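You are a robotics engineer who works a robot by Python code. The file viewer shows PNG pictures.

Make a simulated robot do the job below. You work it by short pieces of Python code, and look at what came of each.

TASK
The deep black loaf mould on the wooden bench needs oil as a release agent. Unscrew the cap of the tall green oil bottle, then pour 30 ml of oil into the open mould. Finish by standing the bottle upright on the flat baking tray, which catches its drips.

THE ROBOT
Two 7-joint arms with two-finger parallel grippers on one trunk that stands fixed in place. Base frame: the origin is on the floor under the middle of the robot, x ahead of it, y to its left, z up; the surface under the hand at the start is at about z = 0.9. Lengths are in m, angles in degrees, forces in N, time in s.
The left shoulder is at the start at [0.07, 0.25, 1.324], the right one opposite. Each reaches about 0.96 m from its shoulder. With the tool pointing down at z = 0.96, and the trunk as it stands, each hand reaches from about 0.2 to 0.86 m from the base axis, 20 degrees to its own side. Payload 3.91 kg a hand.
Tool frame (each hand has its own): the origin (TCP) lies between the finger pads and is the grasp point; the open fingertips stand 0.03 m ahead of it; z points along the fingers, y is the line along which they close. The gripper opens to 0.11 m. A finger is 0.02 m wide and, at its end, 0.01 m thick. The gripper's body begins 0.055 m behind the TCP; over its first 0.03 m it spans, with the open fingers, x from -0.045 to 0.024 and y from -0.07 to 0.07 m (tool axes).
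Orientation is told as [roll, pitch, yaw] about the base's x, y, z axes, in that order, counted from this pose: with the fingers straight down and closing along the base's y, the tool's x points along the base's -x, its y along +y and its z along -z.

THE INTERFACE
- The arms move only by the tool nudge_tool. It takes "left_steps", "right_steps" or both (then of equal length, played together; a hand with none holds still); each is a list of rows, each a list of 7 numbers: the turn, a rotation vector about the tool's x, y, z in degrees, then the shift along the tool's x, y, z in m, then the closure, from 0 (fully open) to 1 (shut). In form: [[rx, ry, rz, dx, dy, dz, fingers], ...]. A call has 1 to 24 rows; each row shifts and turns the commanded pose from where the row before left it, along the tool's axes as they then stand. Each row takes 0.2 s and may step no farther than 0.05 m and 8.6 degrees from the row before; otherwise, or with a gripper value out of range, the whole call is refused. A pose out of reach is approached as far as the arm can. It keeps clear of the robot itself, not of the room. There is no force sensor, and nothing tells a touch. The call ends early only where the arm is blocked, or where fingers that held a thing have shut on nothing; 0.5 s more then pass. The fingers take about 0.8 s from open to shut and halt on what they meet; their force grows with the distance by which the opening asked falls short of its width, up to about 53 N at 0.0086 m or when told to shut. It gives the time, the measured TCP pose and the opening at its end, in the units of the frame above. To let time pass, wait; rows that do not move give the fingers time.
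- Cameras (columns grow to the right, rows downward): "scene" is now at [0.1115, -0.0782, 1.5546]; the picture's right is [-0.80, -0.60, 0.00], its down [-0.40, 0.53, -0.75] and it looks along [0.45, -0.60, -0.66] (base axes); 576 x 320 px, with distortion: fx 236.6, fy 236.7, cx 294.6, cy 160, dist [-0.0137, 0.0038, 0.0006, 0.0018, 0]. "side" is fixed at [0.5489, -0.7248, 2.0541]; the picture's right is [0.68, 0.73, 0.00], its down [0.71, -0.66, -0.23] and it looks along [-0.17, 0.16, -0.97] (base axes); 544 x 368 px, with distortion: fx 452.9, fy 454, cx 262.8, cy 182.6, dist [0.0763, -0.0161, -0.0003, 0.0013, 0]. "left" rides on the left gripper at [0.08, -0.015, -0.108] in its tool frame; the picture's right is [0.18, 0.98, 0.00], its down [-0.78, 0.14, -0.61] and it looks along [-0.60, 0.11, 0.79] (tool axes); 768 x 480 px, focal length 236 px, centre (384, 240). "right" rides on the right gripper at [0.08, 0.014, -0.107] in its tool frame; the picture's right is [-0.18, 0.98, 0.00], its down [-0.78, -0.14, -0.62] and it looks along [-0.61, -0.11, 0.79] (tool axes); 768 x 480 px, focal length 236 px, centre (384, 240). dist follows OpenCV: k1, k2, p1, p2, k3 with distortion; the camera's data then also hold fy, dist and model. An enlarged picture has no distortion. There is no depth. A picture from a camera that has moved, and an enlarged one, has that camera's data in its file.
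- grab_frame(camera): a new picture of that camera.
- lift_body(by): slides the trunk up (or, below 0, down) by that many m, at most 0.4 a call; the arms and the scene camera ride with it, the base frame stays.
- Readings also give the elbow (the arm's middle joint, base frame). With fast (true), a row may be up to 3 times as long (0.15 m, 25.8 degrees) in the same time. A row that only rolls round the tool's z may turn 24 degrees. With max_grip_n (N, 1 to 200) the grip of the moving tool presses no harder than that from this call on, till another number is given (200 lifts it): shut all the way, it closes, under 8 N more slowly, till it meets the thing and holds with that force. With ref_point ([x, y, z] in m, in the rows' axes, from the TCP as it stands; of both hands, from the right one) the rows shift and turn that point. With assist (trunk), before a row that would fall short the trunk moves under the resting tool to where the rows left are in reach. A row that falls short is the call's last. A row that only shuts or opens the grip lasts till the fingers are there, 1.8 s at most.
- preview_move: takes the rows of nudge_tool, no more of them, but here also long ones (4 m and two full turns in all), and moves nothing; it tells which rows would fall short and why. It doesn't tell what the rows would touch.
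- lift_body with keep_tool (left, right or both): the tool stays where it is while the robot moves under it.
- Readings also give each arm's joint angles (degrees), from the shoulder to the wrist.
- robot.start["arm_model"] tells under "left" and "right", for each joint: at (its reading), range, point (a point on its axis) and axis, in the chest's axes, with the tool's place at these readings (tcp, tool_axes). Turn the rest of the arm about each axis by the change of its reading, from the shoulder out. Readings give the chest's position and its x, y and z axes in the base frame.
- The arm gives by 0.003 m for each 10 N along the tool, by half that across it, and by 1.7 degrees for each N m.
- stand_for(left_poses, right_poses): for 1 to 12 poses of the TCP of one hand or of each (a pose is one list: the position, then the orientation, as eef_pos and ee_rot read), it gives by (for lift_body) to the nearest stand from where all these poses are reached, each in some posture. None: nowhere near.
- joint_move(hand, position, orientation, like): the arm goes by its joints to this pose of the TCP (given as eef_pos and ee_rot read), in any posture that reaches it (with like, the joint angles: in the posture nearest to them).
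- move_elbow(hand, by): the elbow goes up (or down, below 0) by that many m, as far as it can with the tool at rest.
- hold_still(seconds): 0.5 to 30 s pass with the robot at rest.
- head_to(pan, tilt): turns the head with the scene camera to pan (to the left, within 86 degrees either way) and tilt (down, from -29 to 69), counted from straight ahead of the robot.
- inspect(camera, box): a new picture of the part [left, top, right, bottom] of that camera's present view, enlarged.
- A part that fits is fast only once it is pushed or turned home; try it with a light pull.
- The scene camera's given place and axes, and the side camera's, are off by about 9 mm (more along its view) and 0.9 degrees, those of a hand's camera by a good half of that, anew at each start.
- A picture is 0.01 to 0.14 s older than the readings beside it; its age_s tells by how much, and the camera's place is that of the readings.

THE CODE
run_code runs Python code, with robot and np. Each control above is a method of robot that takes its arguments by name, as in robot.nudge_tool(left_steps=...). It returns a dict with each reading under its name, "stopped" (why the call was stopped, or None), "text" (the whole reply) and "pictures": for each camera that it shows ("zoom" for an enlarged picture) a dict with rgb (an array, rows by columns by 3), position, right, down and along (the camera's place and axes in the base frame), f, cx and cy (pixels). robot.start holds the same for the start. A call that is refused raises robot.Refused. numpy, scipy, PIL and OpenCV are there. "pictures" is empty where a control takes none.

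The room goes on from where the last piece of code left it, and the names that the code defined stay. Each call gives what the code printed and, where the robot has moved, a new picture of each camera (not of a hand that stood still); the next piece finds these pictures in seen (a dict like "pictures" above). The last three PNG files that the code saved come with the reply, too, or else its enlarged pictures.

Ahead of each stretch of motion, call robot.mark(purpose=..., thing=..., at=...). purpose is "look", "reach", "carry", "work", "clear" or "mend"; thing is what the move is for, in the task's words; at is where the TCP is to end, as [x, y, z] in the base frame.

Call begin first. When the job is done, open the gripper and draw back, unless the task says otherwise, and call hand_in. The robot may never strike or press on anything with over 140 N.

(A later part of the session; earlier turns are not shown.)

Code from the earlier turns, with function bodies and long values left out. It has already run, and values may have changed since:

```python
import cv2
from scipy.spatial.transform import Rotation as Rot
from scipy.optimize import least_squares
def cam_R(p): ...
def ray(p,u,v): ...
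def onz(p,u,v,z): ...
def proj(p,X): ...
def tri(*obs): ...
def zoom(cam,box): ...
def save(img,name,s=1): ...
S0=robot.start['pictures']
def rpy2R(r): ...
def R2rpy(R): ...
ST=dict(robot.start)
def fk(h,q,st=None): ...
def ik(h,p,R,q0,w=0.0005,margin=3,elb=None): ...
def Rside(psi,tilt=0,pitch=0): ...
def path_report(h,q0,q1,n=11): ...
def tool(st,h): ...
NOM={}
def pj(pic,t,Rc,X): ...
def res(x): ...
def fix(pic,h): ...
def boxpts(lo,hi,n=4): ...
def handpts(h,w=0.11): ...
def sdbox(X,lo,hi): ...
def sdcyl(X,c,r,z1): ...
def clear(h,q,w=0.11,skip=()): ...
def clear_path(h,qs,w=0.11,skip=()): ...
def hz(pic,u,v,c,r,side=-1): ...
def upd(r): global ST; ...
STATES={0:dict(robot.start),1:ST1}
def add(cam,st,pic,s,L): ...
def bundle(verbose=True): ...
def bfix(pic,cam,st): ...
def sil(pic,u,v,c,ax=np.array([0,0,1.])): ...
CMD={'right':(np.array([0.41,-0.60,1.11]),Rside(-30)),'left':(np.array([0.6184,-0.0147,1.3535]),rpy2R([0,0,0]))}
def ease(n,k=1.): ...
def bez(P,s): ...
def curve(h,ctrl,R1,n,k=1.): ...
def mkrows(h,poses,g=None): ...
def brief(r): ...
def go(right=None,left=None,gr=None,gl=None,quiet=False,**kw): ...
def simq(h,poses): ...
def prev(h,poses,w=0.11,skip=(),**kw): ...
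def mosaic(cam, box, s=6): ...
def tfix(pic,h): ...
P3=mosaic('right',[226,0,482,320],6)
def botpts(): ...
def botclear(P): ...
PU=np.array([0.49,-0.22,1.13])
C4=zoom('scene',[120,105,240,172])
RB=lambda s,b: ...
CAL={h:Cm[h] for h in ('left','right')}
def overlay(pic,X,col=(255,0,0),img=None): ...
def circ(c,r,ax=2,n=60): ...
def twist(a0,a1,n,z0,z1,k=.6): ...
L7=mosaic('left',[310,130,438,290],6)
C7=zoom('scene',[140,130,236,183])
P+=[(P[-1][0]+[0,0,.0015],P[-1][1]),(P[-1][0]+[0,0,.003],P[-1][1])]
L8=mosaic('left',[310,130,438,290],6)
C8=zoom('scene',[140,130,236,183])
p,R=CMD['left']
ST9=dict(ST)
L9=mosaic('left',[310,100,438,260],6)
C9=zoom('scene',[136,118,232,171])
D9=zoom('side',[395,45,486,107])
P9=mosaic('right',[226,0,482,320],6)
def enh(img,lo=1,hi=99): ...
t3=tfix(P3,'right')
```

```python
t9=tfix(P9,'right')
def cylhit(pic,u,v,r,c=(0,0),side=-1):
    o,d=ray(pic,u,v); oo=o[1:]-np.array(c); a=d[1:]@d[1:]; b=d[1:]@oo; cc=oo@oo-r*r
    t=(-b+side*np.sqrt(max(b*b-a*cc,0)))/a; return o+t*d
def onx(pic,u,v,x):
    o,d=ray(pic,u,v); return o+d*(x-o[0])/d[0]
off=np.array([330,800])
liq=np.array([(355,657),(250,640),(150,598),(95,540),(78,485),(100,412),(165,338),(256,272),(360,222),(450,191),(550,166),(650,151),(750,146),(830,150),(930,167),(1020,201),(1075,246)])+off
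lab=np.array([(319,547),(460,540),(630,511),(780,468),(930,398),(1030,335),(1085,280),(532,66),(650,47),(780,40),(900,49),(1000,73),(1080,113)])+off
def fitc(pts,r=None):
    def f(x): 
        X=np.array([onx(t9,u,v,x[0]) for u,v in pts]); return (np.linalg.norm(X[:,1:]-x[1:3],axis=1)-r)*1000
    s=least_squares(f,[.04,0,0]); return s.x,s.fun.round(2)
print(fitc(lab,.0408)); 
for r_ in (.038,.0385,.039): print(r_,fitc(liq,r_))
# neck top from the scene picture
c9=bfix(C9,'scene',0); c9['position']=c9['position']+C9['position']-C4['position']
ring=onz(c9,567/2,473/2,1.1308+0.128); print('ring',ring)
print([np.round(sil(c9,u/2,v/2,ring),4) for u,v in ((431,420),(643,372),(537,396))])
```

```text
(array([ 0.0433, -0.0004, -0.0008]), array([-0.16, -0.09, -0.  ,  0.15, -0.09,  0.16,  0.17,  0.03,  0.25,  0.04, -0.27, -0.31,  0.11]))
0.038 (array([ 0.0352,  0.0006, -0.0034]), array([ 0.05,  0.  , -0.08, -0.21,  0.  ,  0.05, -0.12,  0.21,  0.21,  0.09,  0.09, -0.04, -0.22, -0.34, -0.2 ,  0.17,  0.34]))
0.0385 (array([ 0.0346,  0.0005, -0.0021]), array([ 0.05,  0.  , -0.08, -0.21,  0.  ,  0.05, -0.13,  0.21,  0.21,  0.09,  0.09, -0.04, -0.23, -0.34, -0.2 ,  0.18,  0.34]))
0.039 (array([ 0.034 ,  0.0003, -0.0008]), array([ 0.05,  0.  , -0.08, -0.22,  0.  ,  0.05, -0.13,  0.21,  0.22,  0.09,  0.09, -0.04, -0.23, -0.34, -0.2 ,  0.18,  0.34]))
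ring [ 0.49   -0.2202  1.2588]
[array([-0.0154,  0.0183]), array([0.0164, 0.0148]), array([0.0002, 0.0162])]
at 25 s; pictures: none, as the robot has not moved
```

```python
XB,XT,RI,RN=-0.108,0.1448,0.039,0.0145
xs=np.linspace(XB,XT,2000); rs=np.interp(xs,[XB,.0785,.125,XT],[RI,RI,RN,RN]); dx=xs[1]-xs[0]
def vol(th,c):
    # oil where x*cos+y*sin<c (y up when tilted) ; ml
    t=np.radians(th); y=np.clip((c-xs*np.cos(t))/max(np.sin(t),1e-6),-rs,rs)
    return (rs**2*(np.pi/2+np.arcsin(y/rs))+y*np.sqrt(rs**2-y**2)).sum()*dx*1e6
from scipy.optimize import brentq
def lev(th,V): return brentq(lambda c:vol(th,c)-V,-.2,.2)
def head(th,V): t=np.radians(th); return lev(th,V)-(XT*np.cos(t)-RN*np.sin(t))
V0=vol(0,0.0333); print(V0,vol(0,1))
def Qw(th,h,Cd=.6):
    if h<=0: return 0
    y=np.linspace(0,min(h/np.sin(np.radians(th)),2*RN),200); wv=2*np.sqrt(np.maximum(y*(2*RN-y),0))
    return Cd*np.trapezoid(wv*np.sqrt(np.maximum(2*9.81*(h-y*np.sin(np.radians(th))),0)),y)*1e6 if hasattr(np,'trapezoid') else Cd*np.trapz(wv*np.sqrt(np.maximum(2*9.81*(h-y*np.sin(np.radians(th))),0)),y)*1e6
for th in (60,70,75,77,78,79,80,81,82,83,84,85):
    print(th,'head mm',round(head(th,V0)*1e3,2),round(head(th,V0-30)*1e3,2),'Q',round(Qw(th,head(th,V0)),1),'c',round(lev(th,V0),4))
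```

```text
675.5930384374238 1016.4263174356716
60 head mm -42.93 -46.21 Q 0 c 0.0169
70 head mm -22.97 -25.51 Q 0 c 0.0129
75 head mm -11.88 -14.02 Q 0 c 0.0116
77 head mm -7.16 -9.17 Q 0 c 0.0113
78 head mm -4.76 -6.72 Q 0 c 0.0112
79 head mm -2.34 -4.27 Q 0 c 0.0111
80 head mm 0.06 -1.82 Q 0.0 c 0.0109
81 head mm 2.46 0.62 Q 2.1 c 0.0108
82 head mm 4.85 3.04 Q 8.1 c 0.0106
83 head mm 7.24 5.45 Q 17.6 c 0.0105
84 head mm 9.63 7.86 Q 30.3 c 0.0103
85 head mm 12.03 10.27 Q 45.9 c 0.0102
at 25 s; pictures: none, as the robot has not moved
```

```python
LIP=np.array([XT,-0.015,0])
def pourpose(lip,psi,th):
    R=Rside(psi,th); return np.array(lip)-R@LIP,R
def botpts():
    L=[]
    for x,r_ in ((-.111,.0405),(-.06,.0405),(0,.0405),(.04,.0405),(.06,.0405),(.08,.0405),(.09,.0352),(.1,.03),(.11,.0245),(.126,.017),(.129,.019),(.145,.016)):
        a=np.linspace(0,2*np.pi,24,endpoint=False);L.append(np.c_[np.full(24,x),r_*np.cos(a),r_*np.sin(a)])
    return np.vstack(L)
for psi in (0,-10,-20,-30):
  for lip in ([.50,-.482,1.025],[.50,-.482,1.035]):
    pp=pourpose(lip,psi,80); q,e=ik('right',*pp,[10,94,-60,107,-69,-60,-104]); c_=clear_path('right',[q],.081); b_=botclear([pp])
    print(psi,lip,pp[0],q.round(0),{k:c_[k] for k in ('bench','mould','tray','jug','jugh')},{k:b_[k] for k in ('bench','mould','tray','soap')})
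mask=np.zeros((480,768),np.uint8)
cv2.fillPoly(mask,[np.array([(0,470),(103,350),(172,276),(275,279),(333,188),(355,185),(378,178),(405,192),(425,200),(470,305),(565,318),(612,386),(668,480),(0,480)],np.int32)],255)
def Lview(p,R,X):
    cam=dict(f=236.2,cx=384,cy=240); uv=pj(cam,p+R@CAL['left'][0],R@CAL['left'][1],X); return uv
floor=np.array([[.583,-.506,.903],[.48,-.513,.903],[.377,-.521,.903],[.577,-.46,.903],[.476,-.47,.903],[.375,-.477,.903],[.5,-.482,1.035],[.5,-.47,.97]])
for az,pt,pos in ((-130,20,[.44,-.30,1.14]),(-135,20,[.44,-.28,1.14]),(-130,25,[.44,-.30,1.14]),(-120,30,[.42,-.32,1.14]),(-135,15,[.42,-.28,1.14])):
    R=Rside(az,0,pt);pos=np.array(pos);q,e=ik('left',pos,R,[100,-10,-90,70,-30,70,0]);uv=Lview(pos,R,floor)
    Rr=np.c_[-R[:,1],-R[:,0],-R[:,2]]; qr,er=ik('right',pos+R[:,2]*.049,Rr,[22,73,-55,135,-100,-30,60])
    print(az,pt,pos,q.round(0),round(e,2),'cam',pos+R@CAL['left'][0],uv.round(0).tolist(),[int(mask[int(np.clip(v,0,479)),int(np.clip(u,0,767))]>0) for u,v in uv])
    print('    R',np.linalg.det(Rr).round(),qr.round(0),round(er,2),clear_path('right',[qr],.06))
```

```text
0 [0.5, -0.482, 1.025] [ 0.5    -0.6272  1.0146] [  9.  90. -61.  96. -85. -52. -88.] {'bench': 0.033, 'mould': 0.039, 'tray': 0.006, 'jug': 0.068, 'jugh': 0.057} {'bench': 0.05, 'mould': 0.016, 'tray': 0.068, 'soap': 0.071}
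0 [0.5, -0.482, 1.035] [ 0.5    -0.6272  1.0246] [  9.  91. -61.  97. -84. -52. -88.] {'bench': 0.043, 'mould': 0.042, 'tray': 0.016, 'jug': 0.072, 'jugh': 0.061} {'bench': 0.06, 'mould': 0.026, 'tray': 0.074, 'soap': 0.073}
-10 [0.5, -0.482, 1.025] [ 0.4748 -0.625   1.0146] [   7.   91.  -63.  103.  -70.  -59. -101.] {'bench': 0.033, 'mould': 0.016, 'tray': 0.006, 'jug': 0.045, 'jugh': 0.042} {'bench': 0.05, 'mould': 0.016, 'tray': 0.037, 'soap': 0.069}
-10 [0.5, -0.482, 1.035] [ 0.4748 -0.625   1.0246] [   8.   93.  -63.  104.  -69.  -59. -101.] {'bench': 0.043, 'mould': 0.022, 'tray': 0.016, 'jug': 0.05, 'jugh': 0.047} {'bench': 0.06, 'mould': 0.026, 'tray': 0.046, 'soap': 0.071}
-20 [0.5, -0.482, 1.025] [ 0.4503 -0.6184  1.0146] [   6.   91.  -64.  109.  -58.  -68. -110.] {'bench': 0.033, 'mould': 0.005, 'tray': 0.006, 'jug': 0.025, 'jugh': 0.035} {'bench': 0.05, 'mould': 0.016, 'tray': 0.024, 'soap': 0.073}
-20 [0.5, -0.482, 1.035] [ 0.4503 -0.6184  1.0246] [   7.   93.  -64.  111.  -57.  -68. -110.] {'bench': 0.043, 'mould': 0.005, 'tray': 0.016, 'jug': 0.031, 'jugh': 0.041} {'bench': 0.06, 'mould': 0.026, 'tray': 0.034, 'soap': 0.076}
-30 [0.5, -0.482, 1.025] [ 0.4274 -0.6078  1.0146] [   6.   90.  -64.  115.  -49.  -78. -118.] {'bench': 0.033, 'mould': -0.009, 'tray': 0.006, 'jug': 0.012, 'jugh': 0.039} {'bench': 0.05, 'mould': 0.015, 'tray': 0.023, 'soap': 0.095}
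-30 [0.5, -0.482, 1.035] [ 0.4274 -0.6078  1.0246] [   6.   91.  -64.  116.  -48.  -78. -118.] {'bench': 0.043, 'mould': -0.009, 'tray': 0.016, 'jug': 0.019, 'jugh': 0.044} {'bench': 0.06, 'mould': 0.024, 'tray': 0.033, 'soap': 0.097}
-130 20 [ 0.44 -0.3   1.14] [ 70.  -6. -82.  72. -47.  58. -73.] 0.0 cam [ 0.4887 -0.2566  1.2421] [[186.0, 266.0], [259.0, 231.0], [315.0, 203.0], [201.0, 290.0], [273.0, 250.0], [329.0, 220.0], [215.0, 190.0], [241.0, 232.0]] [0, 0, 0, 1, 0, 1, 0, 0]
    R 1.0 [  14.   89.  -63.  121. -129.  -60.   96.] 0.0 {'bench': 0.093, 'mould': 0.041, 'tray': 0.106, 'jug': 0.05, 'jugh': 0.081, 'pot': 0.151, 'soap': 0.306, 'shelf': 0.14, 'block': 0.431, 'lav': 0.286}
-135 20 [ 0.44 -0.28  1.14] [ 70.  -5. -81.  71. -46.  64. -77.] 0.0 cam [ 0.4923 -0.241   1.2421] [[168.0, 269.0], [241.0, 229.0], [298.0, 198.0], [187.0, 292.0], [258.0, 247.0], [313.0, 214.0], [192.0, 187.0], [223.0, 230.0]] [0, 0, 0, 1, 0, 0, 0, 0]
    R 1.0 [  13.   88.  -64.  126. -122.  -58.   85.] 0.0 {'bench': 0.093, 'mould': 0.046, 'tray': 0.129, 'jug': 0.043, 'jugh': 0.081, 'pot': 0.144, 'soap': 0.329, 'shelf': 0.147, 'block': 0.451, 'lav': 0.289}
-130 25 [ 0.44 -0.3   1.14] [ 74.  -6. -84.  72. -49.  58. -70.] 0.0 cam [ 0.4829 -0.2636  1.2474] [[190.0, 251.0], [261.0, 216.0], [317.0, 187.0], [207.0, 275.0], [275.0, 235.0], [331.0, 205.0], [215.0, 178.0], [243.0, 219.0]] [0, 0, 0, 0, 0, 1, 0, 0]
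    R 1.0 [  14.   86.  -64.  119. -130.  -65.   95.] 0.0 {'bench': 0.074, 'mould': 0.022, 'tray': 0.096, 'jug': 0.041, 'jugh': 0.07, 'pot': 0.142, 'soap': 0.307, 'shelf': 0.154, 'block': 0.428, 'lav': 0.275}
-120 30 [ 0.42 -0.32  1.14] [ 78.  -6. -90.  80. -57.  43. -54.] 0.0 cam [ 0.4511 -0.285   1.2518] [[203.0, 228.0], [274.0, 203.0], [334.0, 181.0], [215.0, 254.0], [285.0, 225.0], [345.0, 201.0], [227.0, 167.0], [253.0, 208.0]] [0, 0, 0, 0, 0, 1, 0, 0]
    R 1.0 [  15.   85.  -65.  112. -140.  -75.  107.] 0.0 {'bench': 0.055, 'mould': -0.002, 'tray': 0.06, 'jug': 0.043, 'jugh': 0.06, 'pot': 0.138, 'soap': 0.277, 'shelf': 0.159, 'block': 0.415, 'lav': 0.262}
-135 15 [ 0.42 -0.28  1.14] [ 67.  -4. -80.  74. -45.  62. -77.] 0.0 cam [ 0.4784 -0.2349  1.2361] [[143.0, 293.0], [225.0, 250.0], [286.0, 218.0], [161.0, 318.0], [241.0, 269.0], [300.0, 234.0], [169.0, 207.0], [203.0, 251.0]] [0, 0, 0, 1, 0, 0, 0, 0]
    R 1.0 [  12.   93.  -66.  130. -120.  -56.   83.] 0.0 {'bench': 0.113, 'mould': 0.058, 'tray': 0.14, 'jug': 0.046, 'jugh': 0.091, 'pot': 0.154, 'soap': 0.331, 'shelf': 0.128, 'block': 0.473, 'lav': 0.306}
at 25 s; pictures: none, as the robot has not moved
```

```python
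from scipy.spatial import cKDTree
PSI=-5
sm=lambda s:(lambda t:3*t*t-2*t**3)(np.clip(s,0,1))
n=24; S=np.arange(1,n+1)/n
pe,Re=pourpose([.50,-.486,1.16],PSI,52)
PR=[(bez([PU,[.50,-.42,1.135],pe+[0,0.03,.03],pe],sm(s)),Rside(35+(PSI-35)*sm(s),52*sm((s-.3)/.7))) for s in S]
PLw=np.array([.45,-.29,1.16]);RLw=Rside(-130,0,24)
p0,_=CMD['left']
def RLs(s):
    # azimuth fixed, pitch from 90 to 24, roll unwinding
    return Rside(-130,0,90-66*sm((s-.1)/.9))@Rot.from_euler('z',-220*(1-sm(s)),degrees=True).as_matrix()
print(np.abs(RLs(0)-CMD['left'][1]).max())
PL=[(p0+(PLw-p0)*sm((s-.3)/.7),RLs(s)) for s in S]
Q=prev('right',PR,w=.081);print(botclear(PR),pe)
QL=prev('left',PL,w=.036,fast=True)
def armpts(h,q,w):
    p,R,P=fk(h,q); return handpts(h,w)@R.T+p
print([round(float(cKDTree(np.vstack([armpts('right',a,.081),botpts()@pr[1].T+pr[0]])).query(armpts('left',b,.036))[0].min()),3) for a,b,pr in zip(Q,QL,PR)])
print(np.array(QL)[::3].round(0))
print(robot.preview_move(right_steps=mkrows('right',PR),left_steps=mkrows('left',PL),fast=True)['text'])
```

```text
2.8363561886375296e-16
max turn 5.2 max step 0.029
every row is in reach
[ 10.  99. -60. 109. -71. -54. -70.] {'bench': 0.095, 'mould': 0.049, 'tray': 0.068, 'jug': 0.079, 'jugh': 0.087, 'pot': 0.121, 'soap': 0.183, 'shelf': 0.116, 'block': 0.339, 'lav': 0.247}
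{'bench': 0.077, 'mould': 0.02, 'tray': 0.073, 'jug': 0.296, 'jugh': 0.307, 'pot': 0.462, 'soap': 0.11, 'shelf': 0.336, 'block': 0.333, 'lav': 0.324} [ 0.4893 -0.6089  1.0827]
max turn 14.5 max step 0.017
every row is in reach
[ 67.  -6. -72.  73. -61.  66. -65.] {'bench': 0.247, 'mould': 0.179, 'tray': 0.328, 'jug': 0.344, 'jugh': 0.417, 'pot': 0.511, 'soap': 0.504, 'shelf': 0.513, 'block': 0.419, 'lav': 0.627}
[0.03, 0.03, 0.03, 0.033, 0.043, 0.056, 0.075, 0.097, 0.117, 0.137, 0.15, 0.163, 0.174, 0.184, 0.193, 0.199, 0.192, 0.182, 0.174, 0.167, 0.162, 0.158, 0.156, 0.155]
[[ 134.  -17. -115.   67.  -35.   79.  157.]
 [ 132.  -16. -112.   67.  -38.   80.  144.]
 [ 126.  -12. -106.   68.  -42.   80.  117.]
 [ 117.   -8.  -97.   70.  -46.   78.   82.]
 [ 104.   -5.  -89.   73.  -51.   74.   42.]
 [  90.   -4.  -82.   75.  -56.   69.    2.]
 [  77.   -5.  -77.   75.  -59.   67.  -35.]
 [  69.   -6.  -73.   73.  -61.   66.  -59.]]
every row is in reach
at 25 s; pictures: scene, side
```

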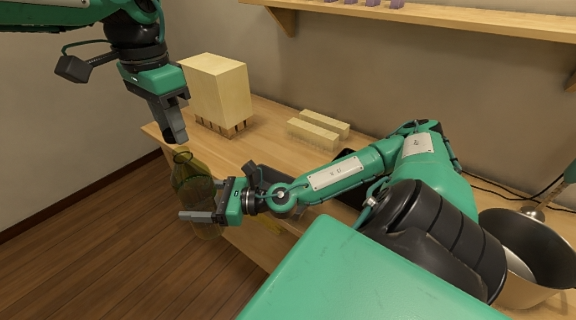

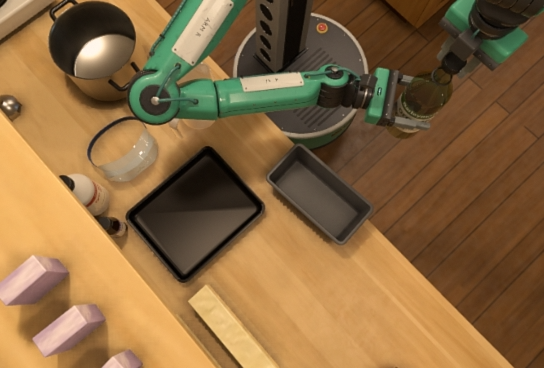

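```python
PR=[(bez([PU,[.50,-.42,1.145],pe+[0,0.03,.05],pe],sm(s)),Rside(35+(PSI-35)*sm(s),52*sm((s-.3)/.7))) for s in S]
def Lpose(u):
    return (p0+(PLw-p0)*sm((u-.15)/.85),Rside(-130,0,90-66*u**1.3)@Rot.from_euler('z',-220*(1-u),degrees=True).as_matrix())
PL=[Lpose(.68*s) for s in ease(24,.5)]
rows=np.array(mkrows('left',PL)); mt=np.linalg.norm(rows[:,:3],axis=1).max()
Q=simq('right',PR);QL=simq('left',PL)
gap=min(float(cKDTree(np.vstack([armpts('right',a,.081),botpts()@pr[1].T+pr[0]])).query(armpts('left',b,.036))[0].min()) for a,b,pr in zip(Q,QL,PR))
txt=robot.preview_move(right_steps=mkrows('right',PR),left_steps=mkrows('left',PL))['text']
print(mt,gap,botclear(PR),txt)
assert mt<8.6 and gap>.02 and botclear(PR)['mould']>.025 and 'every row' in txt
robot.mark(purpose="carry",thing="open oil bottle, to the loaf mould",at=pe.tolist())
r=go(right=PR,left=PL)
ST10=dict(ST)
P10=mosaic('right',[226,0,482,320],3); C10=zoom('scene',[225,130,387,220]); D10=zoom('side',[250,135,410,243])
save(P10,'a.png');save(C10,'b.png',2);save(D10,'c.png',2)
```

```text
8.093343589065697 0.028871055200619875 {'bench': 0.077, 'mould': 0.03, 'tray': 0.073, 'jug': 0.297, 'jugh': 0.307, 'pot': 0.462, 'soap': 0.11, 'shelf': 0.331, 'block': 0.333, 'lav': 0.324} every row is in reach
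t 30.5 stopped None
left [ 0.463  -0.2677  1.2169] dp [-0.0004  0.0004  0.001 ] dR [-0.11 -0.14 -0.06] w 0.0363 [92.0, -5.3, -86.4, 76.7, -57.8, 67.6, 17.3] [0.4668, 0.1931, 1.3405]
right [ 0.4896 -0.6081  1.082 ] dp [ 0.0003  0.0008 -0.0007] dR [0.12 0.16 0.1 ] w 0.0806 [7.3, 99.8, -58.7, 110.6, -70.3, -55.5, -70.3] [0.073, -0.6456, 1.3766]
at 31 s; pictures: scene, right, left, side, a.png, b.png, c.png
```

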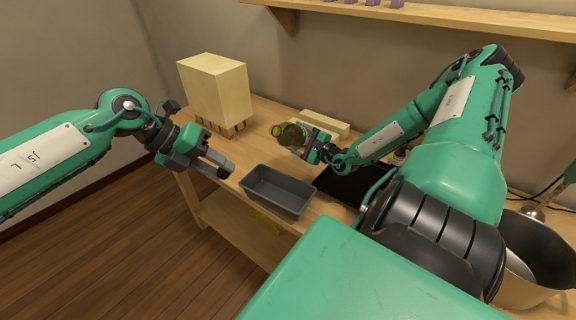

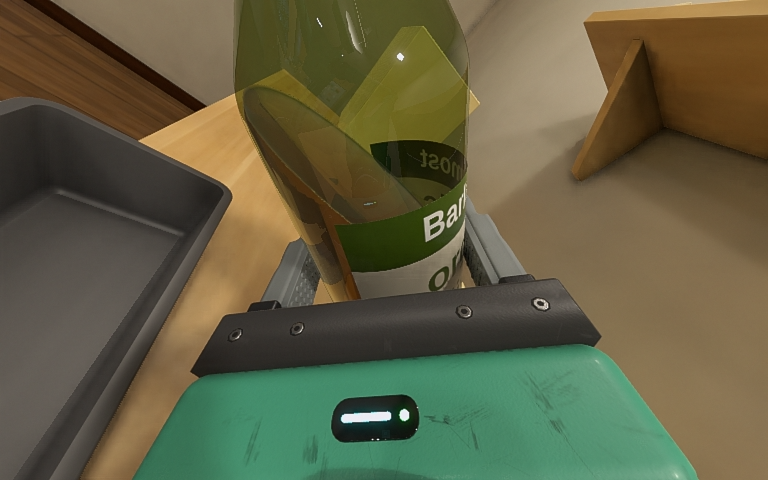

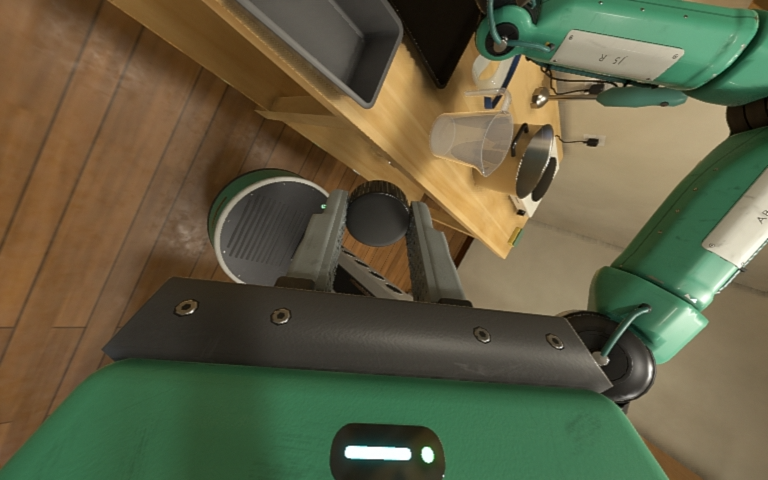

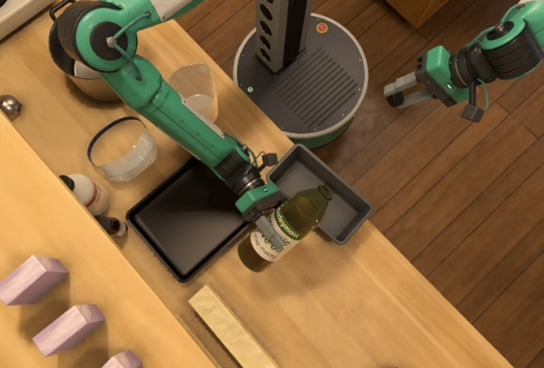

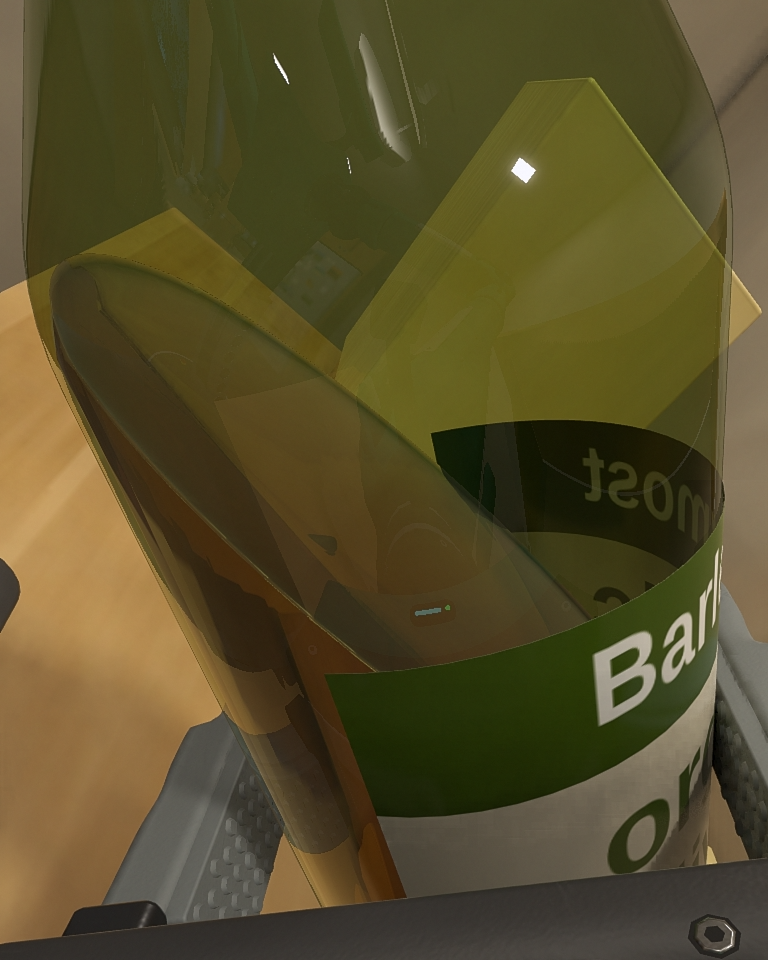

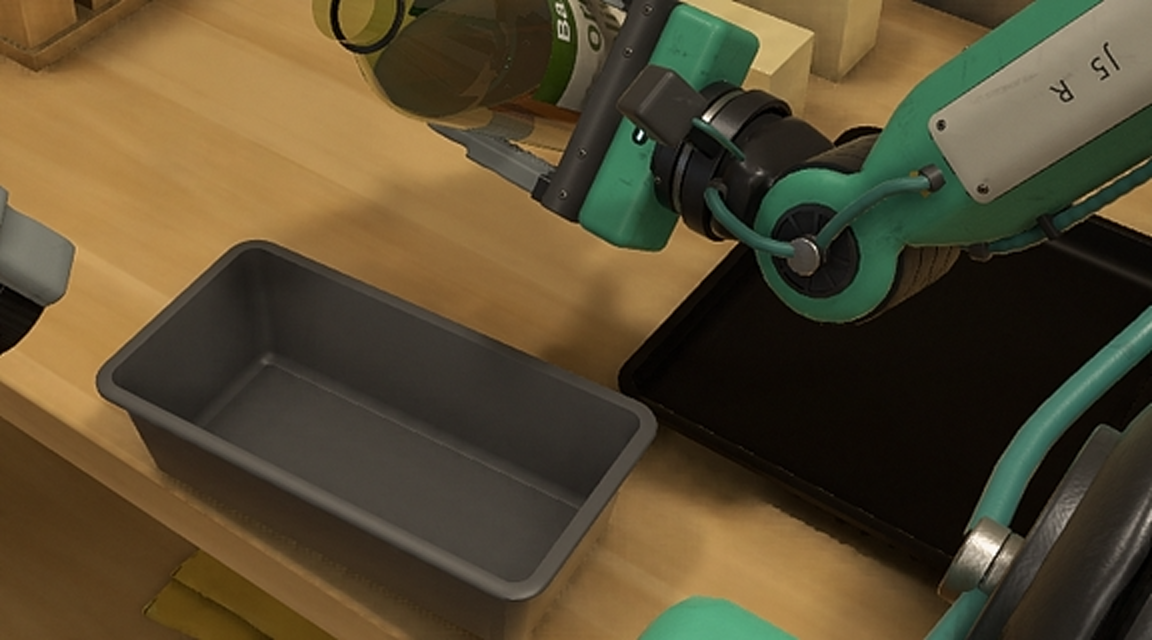

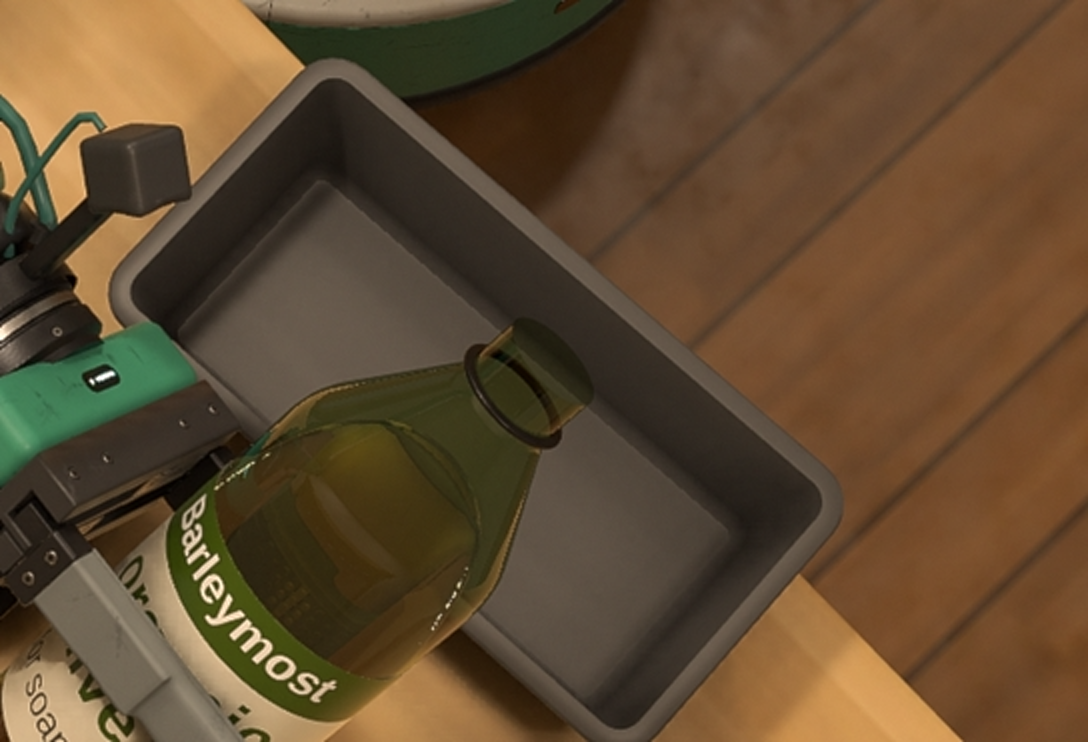

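```python
CB=np.array([0.0,-0.0008])
def outline(th,c,step=20):
    t=np.radians(th); y=(c-xs*np.cos(t))/np.sin(t); ok=np.abs(y)<rs; z=np.sqrt(np.maximum(rs**2-y**2,0))
    a=np.c_[xs,y+CB[0],-z+CB[1]][ok][::step]; b=np.c_[xs,y+CB[0],z+CB[1]][ok][::step]; return a,b
save(overlay(tfix(P10,'right'),np.vstack(outline(52,lev(52,V0)))),'a.png')
PR=[pourpose([.50,-.486+.004*s,1.16+(1.045-1.16)*s],PSI,52+24*s) for s in ease(17)]
PL=[Lpose(.68+.32*s) for s in ease(17)]
Q=prev('right',PR,w=.081);print(botclear(PR)); QL=prev('left',PL,w=.036)
```

```text
max turn 2.1 max step 0.005
every row is in reach
[  5.  92. -59. 101. -76. -56. -91.] {'bench': 0.041, 'mould': 0.028, 'tray': 0.014, 'jug': 0.061, 'jugh': 0.054, 'pot': 0.151, 'soap': 0.148, 'shelf': 0.115, 'block': 0.349, 'lav': 0.217}
{'bench': 0.053, 'mould': 0.032, 'tray': 0.053, 'jug': 0.295, 'jugh': 0.307, 'pot': 0.462, 'soap': 0.073, 'shelf': 0.348, 'block': 0.338, 'lav': 0.304}
max turn 6.6 max step 0.007
every row is in reach
[ 67.  -6. -72.  73. -61.  66. -65.] {'bench': 0.244, 'mould': 0.177, 'tray': 0.328, 'jug': 0.344, 'jugh': 0.416, 'pot': 0.511, 'soap': 0.504, 'shelf': 0.502, 'block': 0.409, 'lav': 0.627}
at 31 s; pictures: scene, side, a.png
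```

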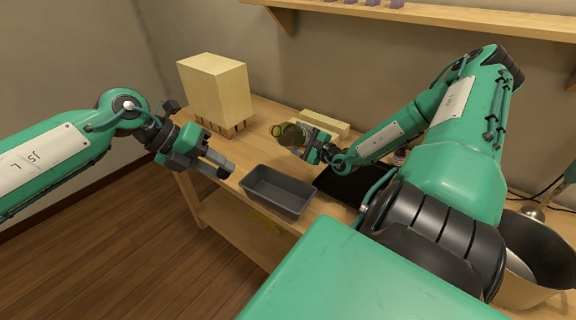

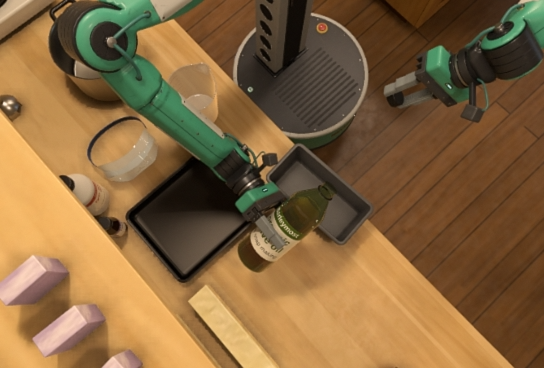

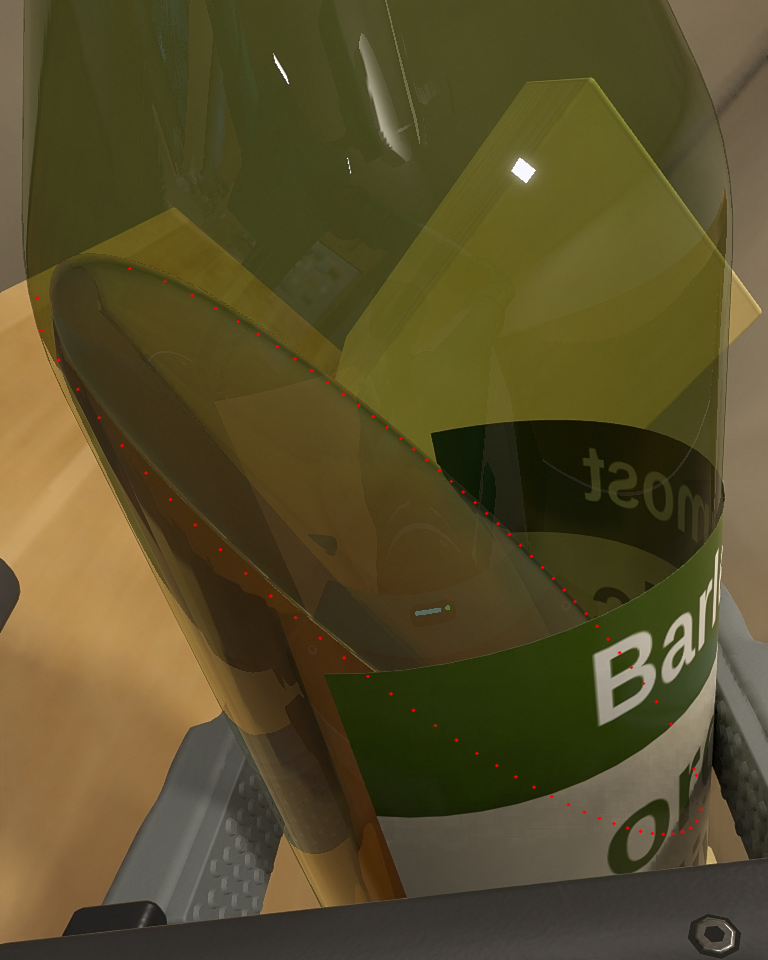

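```python
def lipat(th): return [.50,-.482,1.049-(th-76)*0.0025]
PR=[pourpose([.50,-.486+.004*s,1.16+(1.049-1.16)*s],PSI,52+24*s) for s in ease(17)]
robot.mark(purpose="work",thing="oil bottle (pour 30 ml into the loaf mould)",at=pourpose(lipat(81),PSI,81)[0].tolist())
r=go(right=PR,left=PL); TH=76
ST11=dict(ST); STATES[11]=ST11
P11=mosaic('right',[226,0,482,320],6); P11m=mosaic('right',[0,0,256,320],3); C11=zoom('scene',[230,145,338,225]); D11=zoom('side',[250,135,410,243]); L11=mosaic('left',[110,130,366,290],6)
save(P11,'a.png',.5);save(L11,'b.png');save(D11,'c.png',2)
```

```text
t 35.1 stopped None
left [ 0.4499 -0.2899  1.1599] dp [-0.0001  0.0001 -0.0001] dR [-0.23 -0.1  -0.12] w 0.0363 [66.8, -5.8, -72.0, 74.4, -61.8, 65.8, -63.6] [0.436, 0.1934, 1.1752]
right [ 0.4894 -0.6264  1.0305] dp [ 0.002  -0.0008  0.002 ] dR [0.2 0.  0.3] w 0.0806 [5.0, 93.4, -58.9, 102.9, -75.3, -56.1, -91.4] [0.0785, -0.6495, 1.3328]
at 35 s; pictures: scene, right, left, side, a.png, b.png, c.png
```

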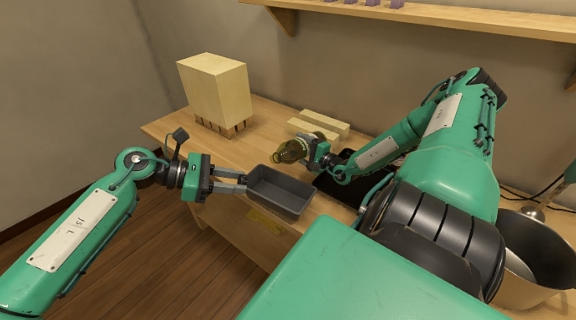

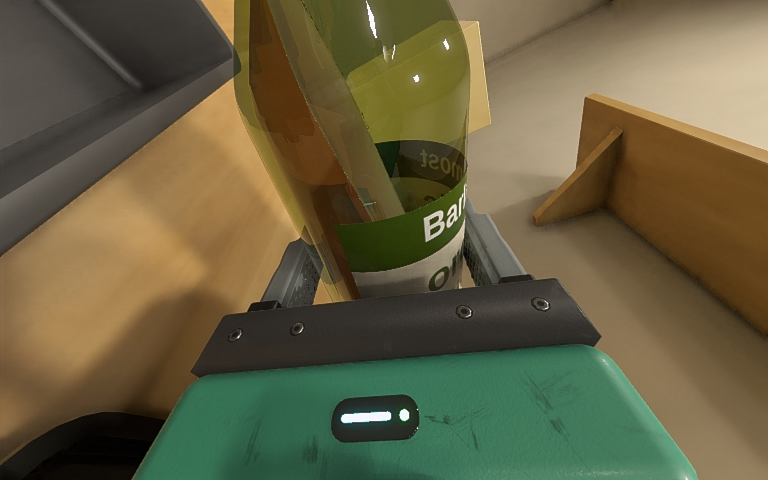

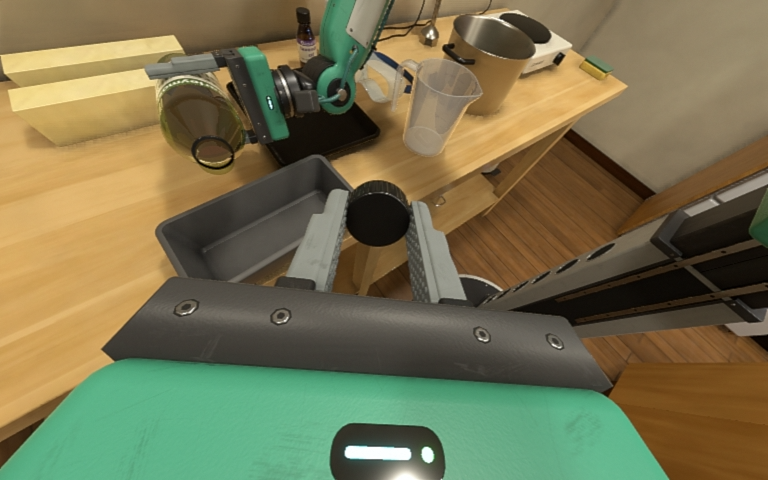

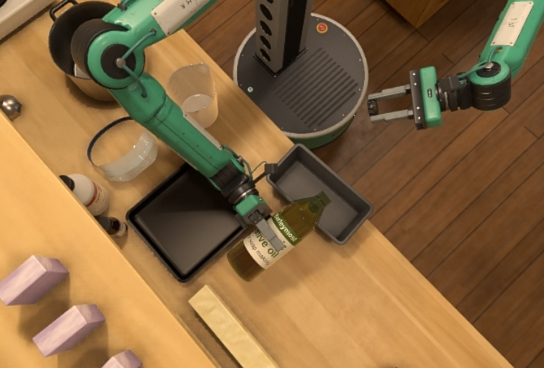

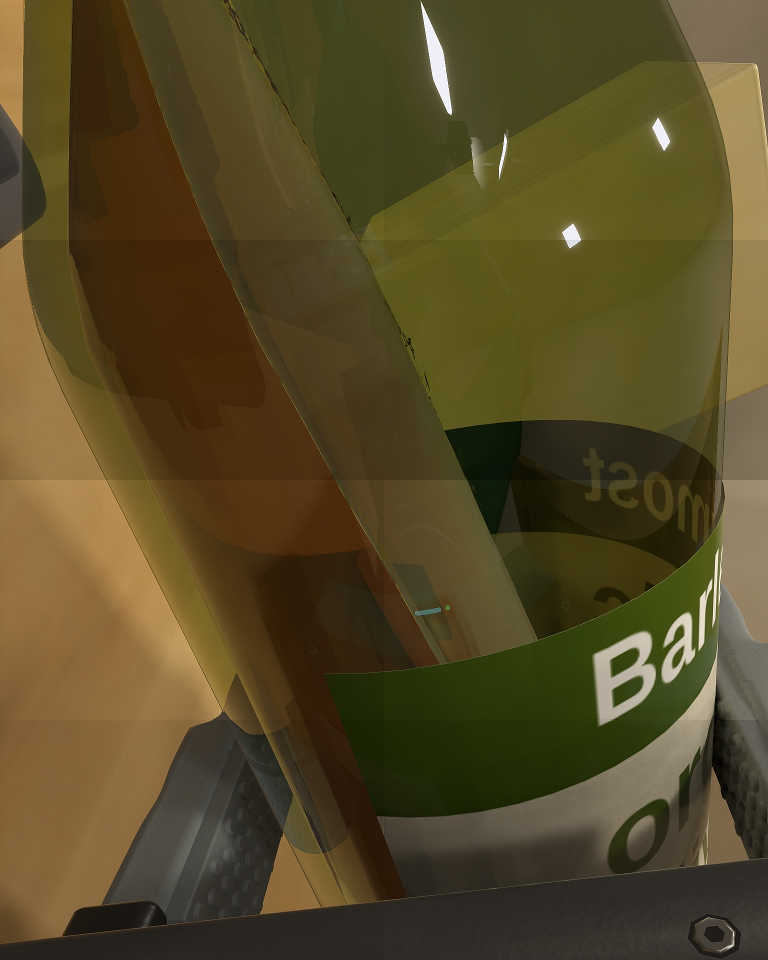

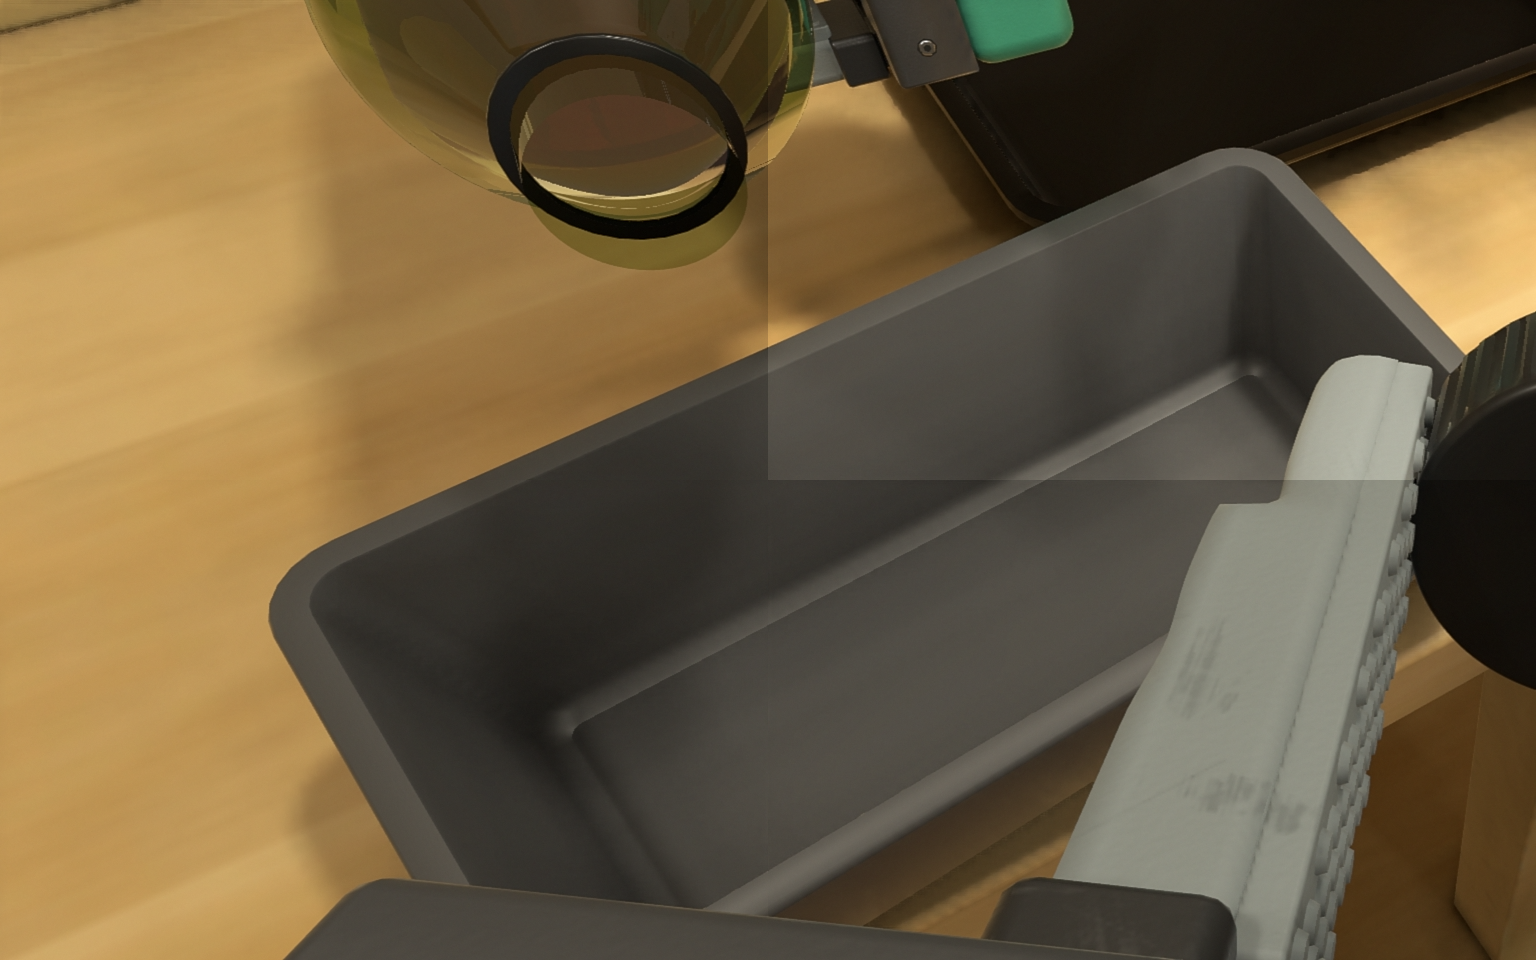

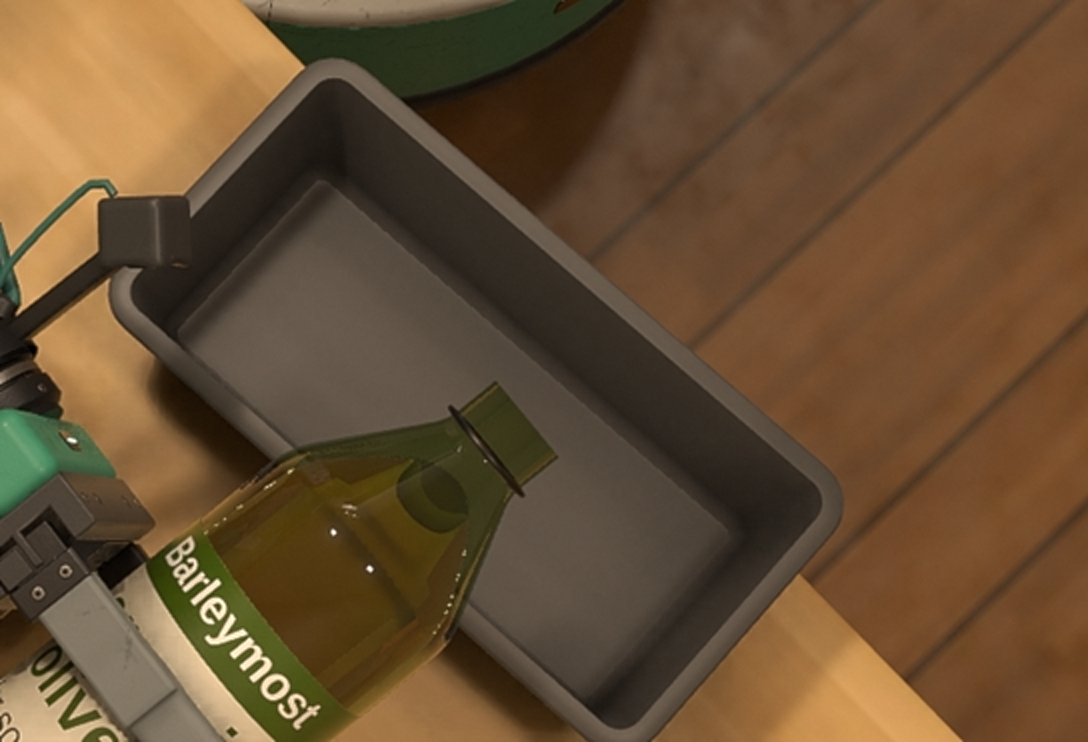

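```python
t11=tfix(P11,'right'); cb3=np.array([0,CB[0],CB[1]])
for u,v in [(72,2),(70,130),(70,250),(90,345),(140,465),(180,555),(230,670),(345,890)]:
    print((u,v),np.round(sil(t11,2*u,2*v,cb3,np.array([1.,0,0])),4))
def tilt_of(pic):
    Rt=cam_R(pic)@NOM['right'][1].T; g=Rt[2]; return np.degrees(np.arctan2(g[1],g[0])),np.degrees(np.arcsin(g[2]))
print(tilt_of(P11),tilt_of(P10),tilt_of(P9),tilt_of(P3))
def wfix(pic,cam):
    if cam in NOM: return fix(pic,cam)
    q=bfix(pic,cam,0); 
    if cam=='scene': q['position']=q['position']+pic['position']-S0['scene']['position']
    return q
p,R=tool(ST11,'right'); lip=p+R@LIP; print('lip',lip)
d=wfix(D11,'side'); l=wfix(L11,'left')
print('floor corners',tri((d,585/2,697/2),(l,572,735)),tri((d,180/2,335/2),(l,1250,374)),[onz(d,u/2,v/2,.902) for u,v in ((585,697),(180,335),(320,180),(733,530))])
drop=np.array([[lip[0],lip[1],z] for z in np.linspace(lip[2],.902,30)])
save(overlay(d,np.vstack([drop,(circ([XT,0,-.0008],.016,0,30))@R.T+p,np.vstack(outline(76,lev(76,V0),15))@R.T+p])),'b.png',2)
save(overlay(l,np.vstack([drop,(circ([XT,0,-.0008],.016,0,60))@R.T+p])),'c.png',.75)
save(overlay(t11,np.vstack(outline(76,lev(76,V0),5)),img=np.clip(P11['rgb']*2.,0,255).astype(np.uint8))[:1400,100:1200],'a.png')
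```

```text
(72, 2) [-0.0239  0.1008]
(70, 130) [-0.0285  0.092 ]
(70, 250) [-0.0331  0.0829]
(90, 345) [-0.0352  0.0746]
(140, 465) [-0.0357  0.0616]
(180, 555) [-0.0359  0.0499]
(230, 670) [-0.0363  0.0319]
(345, 890) [-0.0343 -0.0214]
(np.float64(75.69827018521562), np.float64(-0.19955296791815783)) (np.float64(51.89896610021149), np.float64(-0.008016063516008259)) (np.float64(0.030415554571061206), np.float64(0.008852219057370634)) (np.float64(-0.1125519863323201), np.float64(0.00740820842788359))
lip [ 0.5019 -0.4829  1.0517]
floor corners (array([ 0.5819, -0.5018,  0.8961]), [0.0005, 0.0005]) (array([ 0.3806, -0.5193,  0.8997]), [0.0011, 0.0011]) [array([ 0.5823, -0.5028,  0.902 ]), array([ 0.382 , -0.5199,  0.902 ]), array([ 0.3736, -0.4392,  0.902 ]), array([ 0.5752, -0.4187,  0.902 ])]
at 35 s; pictures: b.png, c.png, a.png
```

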